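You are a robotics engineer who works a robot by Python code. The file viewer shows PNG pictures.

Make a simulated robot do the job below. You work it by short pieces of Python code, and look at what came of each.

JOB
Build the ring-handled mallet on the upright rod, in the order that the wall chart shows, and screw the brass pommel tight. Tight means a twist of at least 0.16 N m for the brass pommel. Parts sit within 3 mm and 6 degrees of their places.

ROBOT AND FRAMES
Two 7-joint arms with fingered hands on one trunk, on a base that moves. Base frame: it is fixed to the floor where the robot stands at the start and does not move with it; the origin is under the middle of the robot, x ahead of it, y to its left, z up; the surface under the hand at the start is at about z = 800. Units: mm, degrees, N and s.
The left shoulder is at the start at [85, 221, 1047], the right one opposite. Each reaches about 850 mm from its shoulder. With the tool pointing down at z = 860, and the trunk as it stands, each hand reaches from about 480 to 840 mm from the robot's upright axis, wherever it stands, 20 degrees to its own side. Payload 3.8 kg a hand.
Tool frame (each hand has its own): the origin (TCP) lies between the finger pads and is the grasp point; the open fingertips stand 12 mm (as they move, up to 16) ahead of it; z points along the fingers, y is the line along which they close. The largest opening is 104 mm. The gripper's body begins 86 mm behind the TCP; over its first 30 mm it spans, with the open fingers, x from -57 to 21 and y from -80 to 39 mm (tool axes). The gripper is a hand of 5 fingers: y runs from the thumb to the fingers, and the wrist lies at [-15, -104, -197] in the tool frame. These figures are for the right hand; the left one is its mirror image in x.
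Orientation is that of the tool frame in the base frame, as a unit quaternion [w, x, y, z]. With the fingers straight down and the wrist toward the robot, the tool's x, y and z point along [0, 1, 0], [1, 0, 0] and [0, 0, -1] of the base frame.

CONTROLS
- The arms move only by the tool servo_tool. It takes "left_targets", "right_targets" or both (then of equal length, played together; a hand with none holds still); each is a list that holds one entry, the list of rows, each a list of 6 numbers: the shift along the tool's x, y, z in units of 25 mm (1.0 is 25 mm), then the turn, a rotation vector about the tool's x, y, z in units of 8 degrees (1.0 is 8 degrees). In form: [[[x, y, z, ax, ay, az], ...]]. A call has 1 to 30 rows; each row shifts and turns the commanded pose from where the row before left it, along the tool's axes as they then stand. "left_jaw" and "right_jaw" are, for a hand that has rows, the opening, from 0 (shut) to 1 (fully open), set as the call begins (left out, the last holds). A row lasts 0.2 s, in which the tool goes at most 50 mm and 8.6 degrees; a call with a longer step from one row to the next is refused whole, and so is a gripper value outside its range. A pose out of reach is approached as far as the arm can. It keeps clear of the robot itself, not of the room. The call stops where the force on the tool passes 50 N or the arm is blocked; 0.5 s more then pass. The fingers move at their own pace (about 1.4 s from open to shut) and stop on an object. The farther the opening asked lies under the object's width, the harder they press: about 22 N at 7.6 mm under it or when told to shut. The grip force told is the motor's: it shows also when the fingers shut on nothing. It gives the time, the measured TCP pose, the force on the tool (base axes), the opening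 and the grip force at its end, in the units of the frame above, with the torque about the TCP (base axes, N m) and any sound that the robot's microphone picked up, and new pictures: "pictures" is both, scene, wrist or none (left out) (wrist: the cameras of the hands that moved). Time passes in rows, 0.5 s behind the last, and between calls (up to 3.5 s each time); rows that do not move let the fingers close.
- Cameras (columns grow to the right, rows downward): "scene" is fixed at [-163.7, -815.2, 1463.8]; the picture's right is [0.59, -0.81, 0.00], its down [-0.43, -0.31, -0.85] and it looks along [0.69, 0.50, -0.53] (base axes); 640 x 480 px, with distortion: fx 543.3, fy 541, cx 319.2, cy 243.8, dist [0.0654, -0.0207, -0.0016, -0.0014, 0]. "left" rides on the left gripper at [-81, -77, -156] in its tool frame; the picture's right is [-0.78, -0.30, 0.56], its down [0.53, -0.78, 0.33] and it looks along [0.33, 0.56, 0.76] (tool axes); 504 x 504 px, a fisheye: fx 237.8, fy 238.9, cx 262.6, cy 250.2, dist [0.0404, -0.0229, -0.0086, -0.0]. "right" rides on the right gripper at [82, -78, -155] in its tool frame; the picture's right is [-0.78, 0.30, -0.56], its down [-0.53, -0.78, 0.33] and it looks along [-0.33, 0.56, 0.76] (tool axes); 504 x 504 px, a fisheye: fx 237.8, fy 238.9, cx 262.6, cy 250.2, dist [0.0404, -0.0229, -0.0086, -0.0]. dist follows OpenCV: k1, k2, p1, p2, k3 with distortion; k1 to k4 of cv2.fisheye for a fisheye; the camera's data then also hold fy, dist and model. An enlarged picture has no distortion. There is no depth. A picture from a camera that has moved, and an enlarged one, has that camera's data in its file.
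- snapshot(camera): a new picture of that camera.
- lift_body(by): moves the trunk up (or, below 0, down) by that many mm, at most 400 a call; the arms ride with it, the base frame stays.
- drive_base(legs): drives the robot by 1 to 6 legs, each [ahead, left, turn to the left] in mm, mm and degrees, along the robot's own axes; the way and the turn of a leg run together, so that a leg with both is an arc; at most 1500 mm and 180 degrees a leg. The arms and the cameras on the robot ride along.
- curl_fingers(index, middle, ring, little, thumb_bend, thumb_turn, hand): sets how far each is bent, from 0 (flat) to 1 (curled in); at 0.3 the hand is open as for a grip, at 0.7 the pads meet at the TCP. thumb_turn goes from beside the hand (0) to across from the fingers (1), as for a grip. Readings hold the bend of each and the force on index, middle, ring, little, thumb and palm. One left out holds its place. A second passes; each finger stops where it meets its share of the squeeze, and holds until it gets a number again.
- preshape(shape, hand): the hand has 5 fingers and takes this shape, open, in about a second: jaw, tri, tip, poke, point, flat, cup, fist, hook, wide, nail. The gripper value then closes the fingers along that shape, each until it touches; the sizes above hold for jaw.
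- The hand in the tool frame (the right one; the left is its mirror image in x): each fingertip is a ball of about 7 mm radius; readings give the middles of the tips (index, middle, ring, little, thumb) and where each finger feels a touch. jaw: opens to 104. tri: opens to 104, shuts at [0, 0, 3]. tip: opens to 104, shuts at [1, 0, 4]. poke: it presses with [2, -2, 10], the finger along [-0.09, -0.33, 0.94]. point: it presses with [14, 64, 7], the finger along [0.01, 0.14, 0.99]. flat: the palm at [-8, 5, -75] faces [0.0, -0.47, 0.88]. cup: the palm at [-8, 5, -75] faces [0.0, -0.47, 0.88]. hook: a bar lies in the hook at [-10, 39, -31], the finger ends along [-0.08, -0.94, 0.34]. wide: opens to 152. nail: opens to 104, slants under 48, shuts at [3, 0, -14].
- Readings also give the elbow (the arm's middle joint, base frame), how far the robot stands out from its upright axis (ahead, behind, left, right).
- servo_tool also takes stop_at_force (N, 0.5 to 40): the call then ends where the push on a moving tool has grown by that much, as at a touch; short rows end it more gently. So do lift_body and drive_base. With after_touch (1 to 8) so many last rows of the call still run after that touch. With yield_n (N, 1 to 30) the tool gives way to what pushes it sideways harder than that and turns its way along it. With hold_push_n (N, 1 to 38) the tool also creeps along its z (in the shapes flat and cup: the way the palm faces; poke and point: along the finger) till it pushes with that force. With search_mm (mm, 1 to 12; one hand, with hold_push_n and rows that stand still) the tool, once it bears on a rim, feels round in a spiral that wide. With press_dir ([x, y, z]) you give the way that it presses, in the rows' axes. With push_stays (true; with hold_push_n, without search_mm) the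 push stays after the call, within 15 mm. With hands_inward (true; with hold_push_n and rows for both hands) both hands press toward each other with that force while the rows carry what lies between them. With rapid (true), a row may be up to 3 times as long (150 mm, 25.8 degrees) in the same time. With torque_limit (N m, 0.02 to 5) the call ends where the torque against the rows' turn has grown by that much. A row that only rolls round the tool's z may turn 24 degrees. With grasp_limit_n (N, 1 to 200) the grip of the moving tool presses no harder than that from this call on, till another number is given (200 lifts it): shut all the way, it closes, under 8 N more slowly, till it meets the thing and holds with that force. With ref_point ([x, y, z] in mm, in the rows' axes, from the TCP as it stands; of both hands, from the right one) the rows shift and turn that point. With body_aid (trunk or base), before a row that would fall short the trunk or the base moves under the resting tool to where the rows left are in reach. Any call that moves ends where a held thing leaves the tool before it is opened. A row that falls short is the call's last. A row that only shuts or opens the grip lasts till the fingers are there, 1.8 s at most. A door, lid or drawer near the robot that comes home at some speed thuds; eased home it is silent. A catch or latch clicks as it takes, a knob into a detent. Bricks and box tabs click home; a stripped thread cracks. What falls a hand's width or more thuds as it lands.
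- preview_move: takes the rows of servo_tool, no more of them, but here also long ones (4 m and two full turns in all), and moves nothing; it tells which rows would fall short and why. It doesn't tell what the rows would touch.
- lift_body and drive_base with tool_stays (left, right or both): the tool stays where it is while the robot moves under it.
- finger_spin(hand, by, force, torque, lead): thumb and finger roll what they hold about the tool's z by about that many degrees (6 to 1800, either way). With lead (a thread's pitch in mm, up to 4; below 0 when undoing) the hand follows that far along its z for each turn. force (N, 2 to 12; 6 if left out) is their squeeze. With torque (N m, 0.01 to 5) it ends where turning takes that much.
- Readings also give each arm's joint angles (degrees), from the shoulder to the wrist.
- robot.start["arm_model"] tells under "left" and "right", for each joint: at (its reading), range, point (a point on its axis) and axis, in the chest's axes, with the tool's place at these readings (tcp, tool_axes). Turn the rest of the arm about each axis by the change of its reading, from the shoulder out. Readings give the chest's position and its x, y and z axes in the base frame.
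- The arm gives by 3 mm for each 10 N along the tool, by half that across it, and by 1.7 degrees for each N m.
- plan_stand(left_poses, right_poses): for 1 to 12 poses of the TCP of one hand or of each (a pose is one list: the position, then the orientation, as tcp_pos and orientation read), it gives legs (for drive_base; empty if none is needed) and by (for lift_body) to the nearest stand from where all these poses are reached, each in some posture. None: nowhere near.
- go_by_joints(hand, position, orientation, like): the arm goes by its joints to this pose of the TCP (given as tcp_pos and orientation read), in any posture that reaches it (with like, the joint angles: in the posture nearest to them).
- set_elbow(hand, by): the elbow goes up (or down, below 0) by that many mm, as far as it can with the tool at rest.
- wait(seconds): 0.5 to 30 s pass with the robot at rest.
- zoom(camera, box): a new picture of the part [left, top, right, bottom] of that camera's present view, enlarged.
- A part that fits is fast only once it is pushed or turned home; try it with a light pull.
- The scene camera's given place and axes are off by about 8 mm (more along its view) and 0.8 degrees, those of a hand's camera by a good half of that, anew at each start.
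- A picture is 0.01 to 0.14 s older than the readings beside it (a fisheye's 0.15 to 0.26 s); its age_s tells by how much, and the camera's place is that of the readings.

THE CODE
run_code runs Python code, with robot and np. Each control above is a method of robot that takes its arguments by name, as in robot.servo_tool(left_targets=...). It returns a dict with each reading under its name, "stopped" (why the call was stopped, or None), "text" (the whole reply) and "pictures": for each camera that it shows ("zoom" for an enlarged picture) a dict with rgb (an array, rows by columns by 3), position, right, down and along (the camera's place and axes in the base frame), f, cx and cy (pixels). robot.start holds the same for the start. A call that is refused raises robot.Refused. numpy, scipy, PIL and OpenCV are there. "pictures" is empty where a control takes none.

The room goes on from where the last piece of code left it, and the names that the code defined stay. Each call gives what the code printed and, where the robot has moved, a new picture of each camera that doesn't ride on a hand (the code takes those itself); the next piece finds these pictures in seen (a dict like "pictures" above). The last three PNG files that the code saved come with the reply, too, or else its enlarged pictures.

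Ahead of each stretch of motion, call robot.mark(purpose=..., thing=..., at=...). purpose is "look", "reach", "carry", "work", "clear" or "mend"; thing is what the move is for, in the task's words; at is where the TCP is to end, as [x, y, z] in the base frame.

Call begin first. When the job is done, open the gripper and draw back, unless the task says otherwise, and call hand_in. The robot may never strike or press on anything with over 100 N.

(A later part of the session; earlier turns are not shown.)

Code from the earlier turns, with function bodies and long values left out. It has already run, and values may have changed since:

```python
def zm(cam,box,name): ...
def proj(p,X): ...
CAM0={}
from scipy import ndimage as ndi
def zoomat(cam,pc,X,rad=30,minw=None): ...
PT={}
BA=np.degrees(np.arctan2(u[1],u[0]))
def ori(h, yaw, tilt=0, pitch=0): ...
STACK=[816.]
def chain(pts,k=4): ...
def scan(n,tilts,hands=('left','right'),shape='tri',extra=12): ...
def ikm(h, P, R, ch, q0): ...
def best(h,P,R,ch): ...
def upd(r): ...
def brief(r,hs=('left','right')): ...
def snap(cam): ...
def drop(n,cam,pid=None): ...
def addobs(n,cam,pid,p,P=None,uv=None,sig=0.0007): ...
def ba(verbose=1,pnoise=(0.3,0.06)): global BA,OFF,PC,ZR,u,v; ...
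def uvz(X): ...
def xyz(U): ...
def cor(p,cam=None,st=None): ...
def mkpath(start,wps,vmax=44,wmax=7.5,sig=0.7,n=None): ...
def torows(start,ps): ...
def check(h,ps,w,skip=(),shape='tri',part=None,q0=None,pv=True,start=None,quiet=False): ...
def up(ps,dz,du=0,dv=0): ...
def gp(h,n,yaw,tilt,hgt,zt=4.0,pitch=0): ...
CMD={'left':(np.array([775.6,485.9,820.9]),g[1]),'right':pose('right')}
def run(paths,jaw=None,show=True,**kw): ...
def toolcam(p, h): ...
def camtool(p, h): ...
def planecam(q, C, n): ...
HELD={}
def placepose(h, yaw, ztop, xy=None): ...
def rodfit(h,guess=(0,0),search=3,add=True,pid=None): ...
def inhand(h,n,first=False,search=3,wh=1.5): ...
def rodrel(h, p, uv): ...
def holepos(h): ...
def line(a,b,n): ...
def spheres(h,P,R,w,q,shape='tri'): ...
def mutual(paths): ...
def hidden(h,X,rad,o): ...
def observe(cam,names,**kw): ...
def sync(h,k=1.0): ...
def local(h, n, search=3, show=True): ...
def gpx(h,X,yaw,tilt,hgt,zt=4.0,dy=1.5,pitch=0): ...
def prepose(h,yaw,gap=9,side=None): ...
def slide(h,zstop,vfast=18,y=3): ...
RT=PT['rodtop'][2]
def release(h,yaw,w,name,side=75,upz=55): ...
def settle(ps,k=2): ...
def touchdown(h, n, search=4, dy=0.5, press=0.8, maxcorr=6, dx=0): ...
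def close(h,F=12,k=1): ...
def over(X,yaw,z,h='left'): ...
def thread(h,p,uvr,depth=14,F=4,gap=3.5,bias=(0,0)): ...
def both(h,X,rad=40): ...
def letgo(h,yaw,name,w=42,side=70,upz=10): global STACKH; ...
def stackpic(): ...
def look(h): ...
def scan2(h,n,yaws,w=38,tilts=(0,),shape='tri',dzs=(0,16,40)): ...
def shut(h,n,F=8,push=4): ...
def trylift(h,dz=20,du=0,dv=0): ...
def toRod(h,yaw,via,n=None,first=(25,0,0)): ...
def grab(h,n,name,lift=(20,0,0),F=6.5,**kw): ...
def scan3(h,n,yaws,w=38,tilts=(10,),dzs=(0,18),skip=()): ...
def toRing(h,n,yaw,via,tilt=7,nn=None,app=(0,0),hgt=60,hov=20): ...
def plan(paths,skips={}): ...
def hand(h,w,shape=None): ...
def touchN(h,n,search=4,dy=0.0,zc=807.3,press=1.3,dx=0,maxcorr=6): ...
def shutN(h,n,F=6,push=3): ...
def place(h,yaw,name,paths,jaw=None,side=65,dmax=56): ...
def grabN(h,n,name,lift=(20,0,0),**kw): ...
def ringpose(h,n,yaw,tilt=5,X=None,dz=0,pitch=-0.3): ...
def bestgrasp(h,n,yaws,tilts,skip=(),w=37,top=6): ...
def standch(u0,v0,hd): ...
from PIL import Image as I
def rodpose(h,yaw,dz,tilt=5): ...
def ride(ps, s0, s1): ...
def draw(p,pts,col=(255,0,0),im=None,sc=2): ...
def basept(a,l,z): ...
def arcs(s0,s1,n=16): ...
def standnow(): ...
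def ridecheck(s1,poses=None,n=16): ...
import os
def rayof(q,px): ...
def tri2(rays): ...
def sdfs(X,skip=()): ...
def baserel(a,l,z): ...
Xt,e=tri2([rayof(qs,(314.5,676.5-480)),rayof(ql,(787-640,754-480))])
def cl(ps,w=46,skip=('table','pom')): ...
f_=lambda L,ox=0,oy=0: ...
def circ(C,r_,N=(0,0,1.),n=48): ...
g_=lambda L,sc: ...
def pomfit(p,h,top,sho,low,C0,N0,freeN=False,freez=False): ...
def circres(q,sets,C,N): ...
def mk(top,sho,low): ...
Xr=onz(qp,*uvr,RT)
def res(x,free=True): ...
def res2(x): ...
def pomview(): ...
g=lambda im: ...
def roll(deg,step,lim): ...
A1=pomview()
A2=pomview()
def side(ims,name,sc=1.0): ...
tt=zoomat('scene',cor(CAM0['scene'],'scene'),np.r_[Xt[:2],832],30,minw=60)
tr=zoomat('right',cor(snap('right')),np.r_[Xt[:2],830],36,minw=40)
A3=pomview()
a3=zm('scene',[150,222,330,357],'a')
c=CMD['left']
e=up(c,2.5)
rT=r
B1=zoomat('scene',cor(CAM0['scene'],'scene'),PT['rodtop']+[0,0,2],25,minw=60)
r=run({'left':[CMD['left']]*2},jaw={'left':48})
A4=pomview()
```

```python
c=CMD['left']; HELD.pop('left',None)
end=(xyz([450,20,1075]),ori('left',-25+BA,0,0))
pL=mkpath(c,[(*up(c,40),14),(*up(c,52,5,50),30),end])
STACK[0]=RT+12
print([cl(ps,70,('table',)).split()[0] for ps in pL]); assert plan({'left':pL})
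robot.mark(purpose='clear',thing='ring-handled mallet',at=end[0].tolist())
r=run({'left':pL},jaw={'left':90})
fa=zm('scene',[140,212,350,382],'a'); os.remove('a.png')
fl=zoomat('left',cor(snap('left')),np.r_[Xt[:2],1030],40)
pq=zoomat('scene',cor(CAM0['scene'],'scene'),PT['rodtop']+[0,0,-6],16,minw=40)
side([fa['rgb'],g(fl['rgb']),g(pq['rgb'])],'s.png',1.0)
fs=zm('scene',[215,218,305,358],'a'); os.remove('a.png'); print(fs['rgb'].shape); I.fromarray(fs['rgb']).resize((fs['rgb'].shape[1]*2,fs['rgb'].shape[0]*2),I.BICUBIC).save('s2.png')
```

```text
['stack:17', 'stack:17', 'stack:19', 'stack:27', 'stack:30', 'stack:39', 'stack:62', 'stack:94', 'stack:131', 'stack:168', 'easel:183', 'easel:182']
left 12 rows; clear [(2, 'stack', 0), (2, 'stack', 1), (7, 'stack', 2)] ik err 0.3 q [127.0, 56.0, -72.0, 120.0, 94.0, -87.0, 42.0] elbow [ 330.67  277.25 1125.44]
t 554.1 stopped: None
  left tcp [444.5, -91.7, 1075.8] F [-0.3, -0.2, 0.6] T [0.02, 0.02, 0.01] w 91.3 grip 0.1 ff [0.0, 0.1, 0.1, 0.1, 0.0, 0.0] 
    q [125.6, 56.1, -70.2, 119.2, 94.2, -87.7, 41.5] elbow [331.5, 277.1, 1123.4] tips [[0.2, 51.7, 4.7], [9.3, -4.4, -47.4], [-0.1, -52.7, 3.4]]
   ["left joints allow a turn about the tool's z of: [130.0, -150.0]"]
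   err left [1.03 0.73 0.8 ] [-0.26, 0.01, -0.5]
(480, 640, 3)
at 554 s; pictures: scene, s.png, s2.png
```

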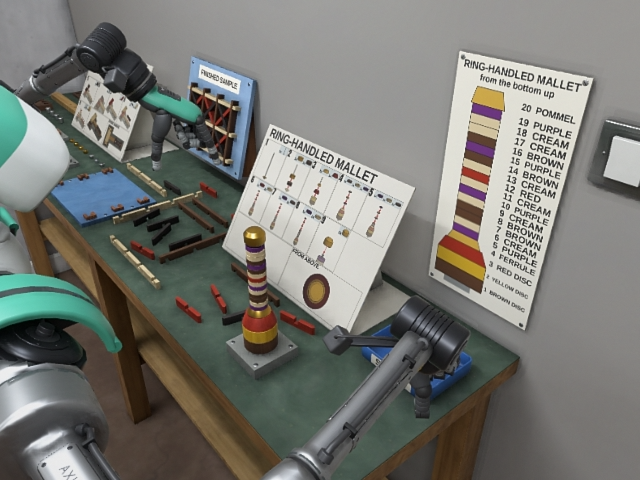

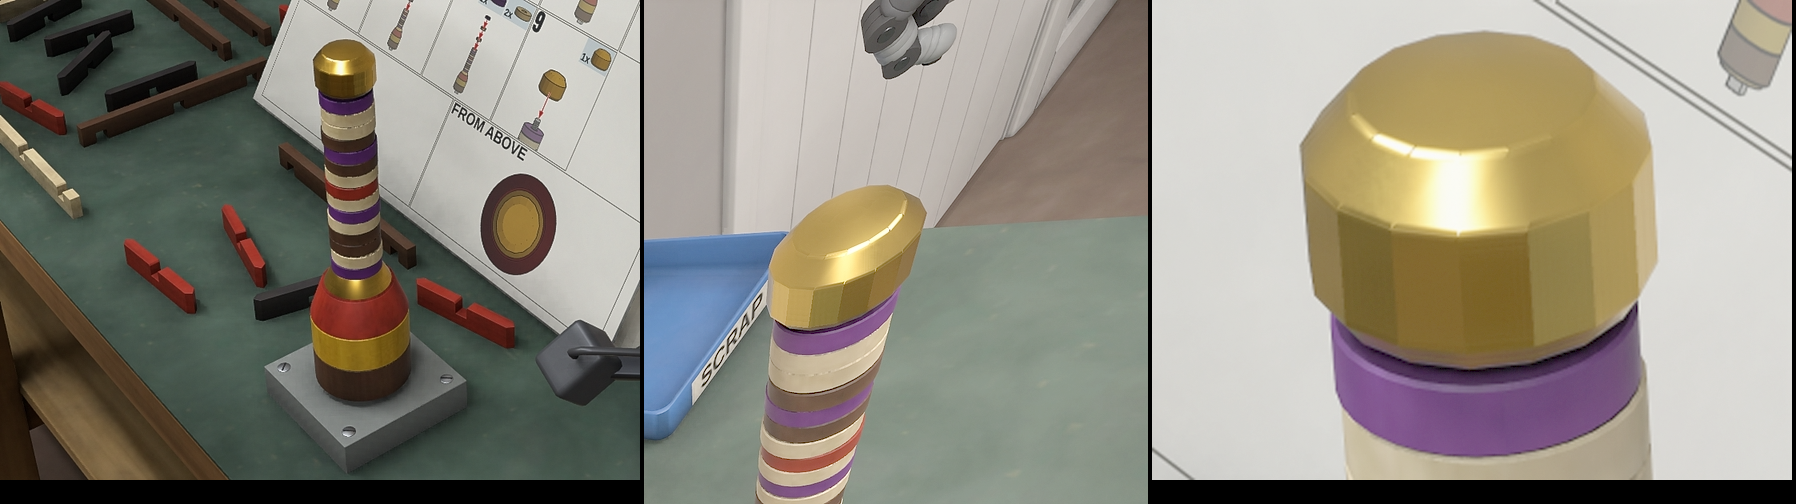

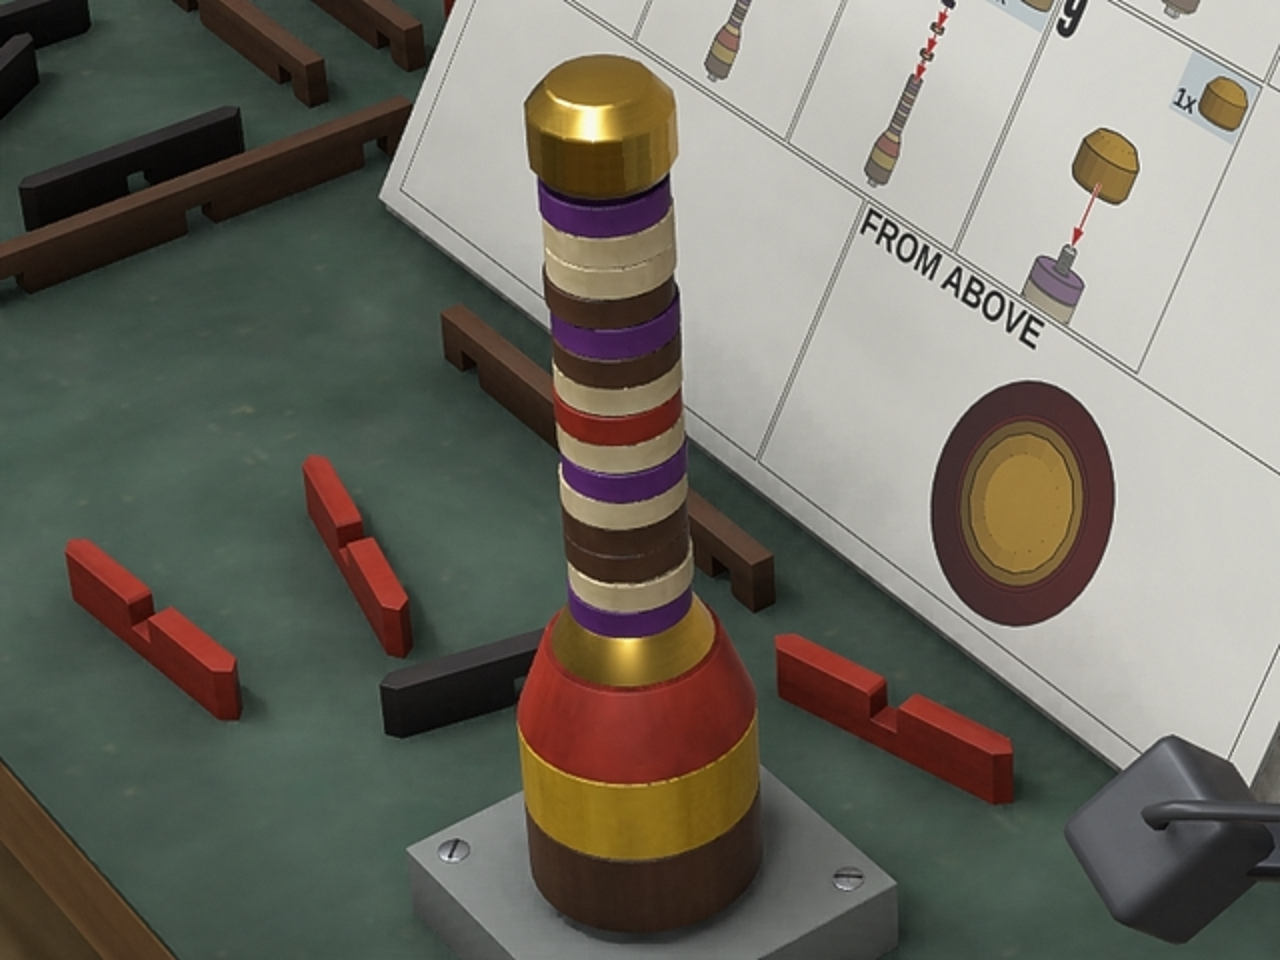

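```python
q=cor(dict(fs,cam='scene')); q['position']=q['position']+[0.51,-0.76,-0.25]
dirc=(q['position']-Xr)[:2]; dirc/=np.linalg.norm(dirc)
zs=np.arange(895,1040,0.05); pts=np.c_[np.tile(Xr[:2]+15*dirc,(len(zs),1)),zs]; uv_=proj(q,pts)
col=np.stack([ndi.map_coordinates(fs['rgb'][...,k].astype(float),[uv_[:,1],uv_[:,0]],order=1) for k in range(3)],1)
gr=np.linalg.norm(ndi.gaussian_filter1d(col,6,axis=0,order=1),axis=1)
from scipy.signal import find_peaks
pk,_=find_peaks(gr,distance=80,height=0.15); print(np.round(zs[pk],1),np.round(np.diff(zs[pk]),1))
q=cor(pq); q['position']=q['position']+[0.51,-0.76,-0.25]
zs=np.arange(1020,1052,0.02); pts=np.c_[np.tile(Xr[:2]+15*dirc,(len(zs),1)),zs]; uv_=proj(q,pts)
col=np.stack([ndi.map_coordinates(g(pq['rgb'])[...,k].astype(float),[uv_[:,1],uv_[:,0]],order=1) for k in range(3)],1)
gr=np.linalg.norm(ndi.gaussian_filter1d(col,6,axis=0,order=1),axis=1); pk,_=find_peaks(gr,distance=20,height=0.3); print(np.round(zs[pk],2))
now=snap('scene')['rgb']; side([robot.start['pictures']['scene']['rgb'] if 'pictures' in robot.start else CAM0['scene']['rgb'],now],'s.png',1.5)
```

```text
[ 896.6  902.8  906.9  911.2  918.6  927.6  935.   943.6  951.   960.   967.6  976.1  983.3  990.8  994.8  999.8 1008.  1016.1 1024.4 1032.7] [6.2 4.1 4.3 7.4 8.9 7.4 8.6 7.3 9.  7.6 8.5 7.2 7.4 4.  5.  8.1 8.1 8.3 8.3]
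[1021.6  1023.44 1024.22 1031.54 1032.46 1033.1  1033.72 1034.36 1036.08 1037.02 1042.22 1045.5  1049.1  1049.7  1050.26]
at 554 s; pictures: s.png
```

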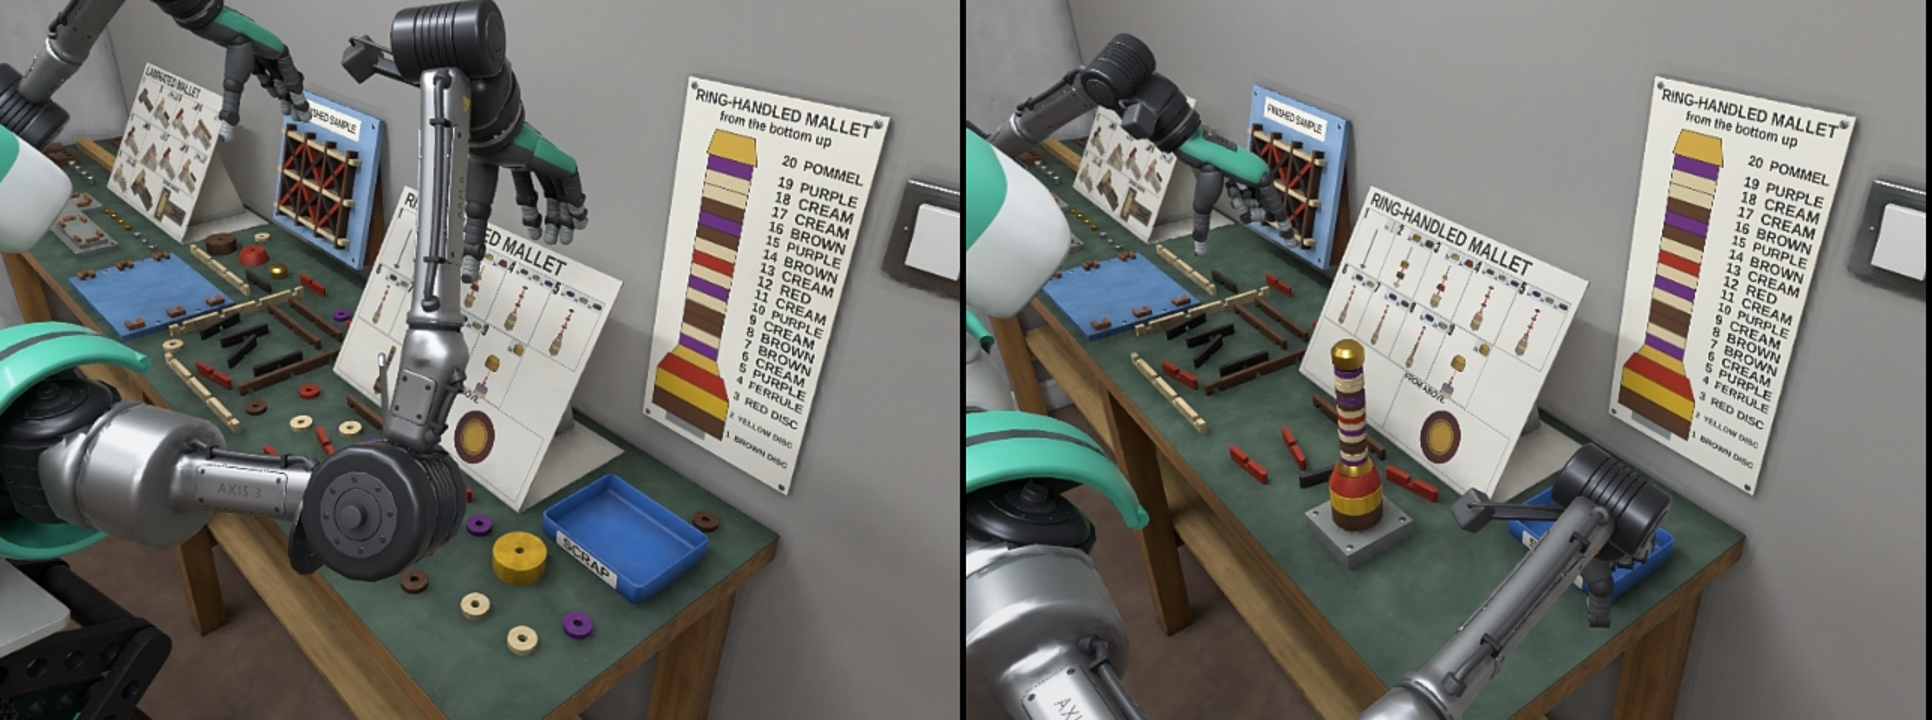

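Request:
hand_in()

```text
Handed in.
```

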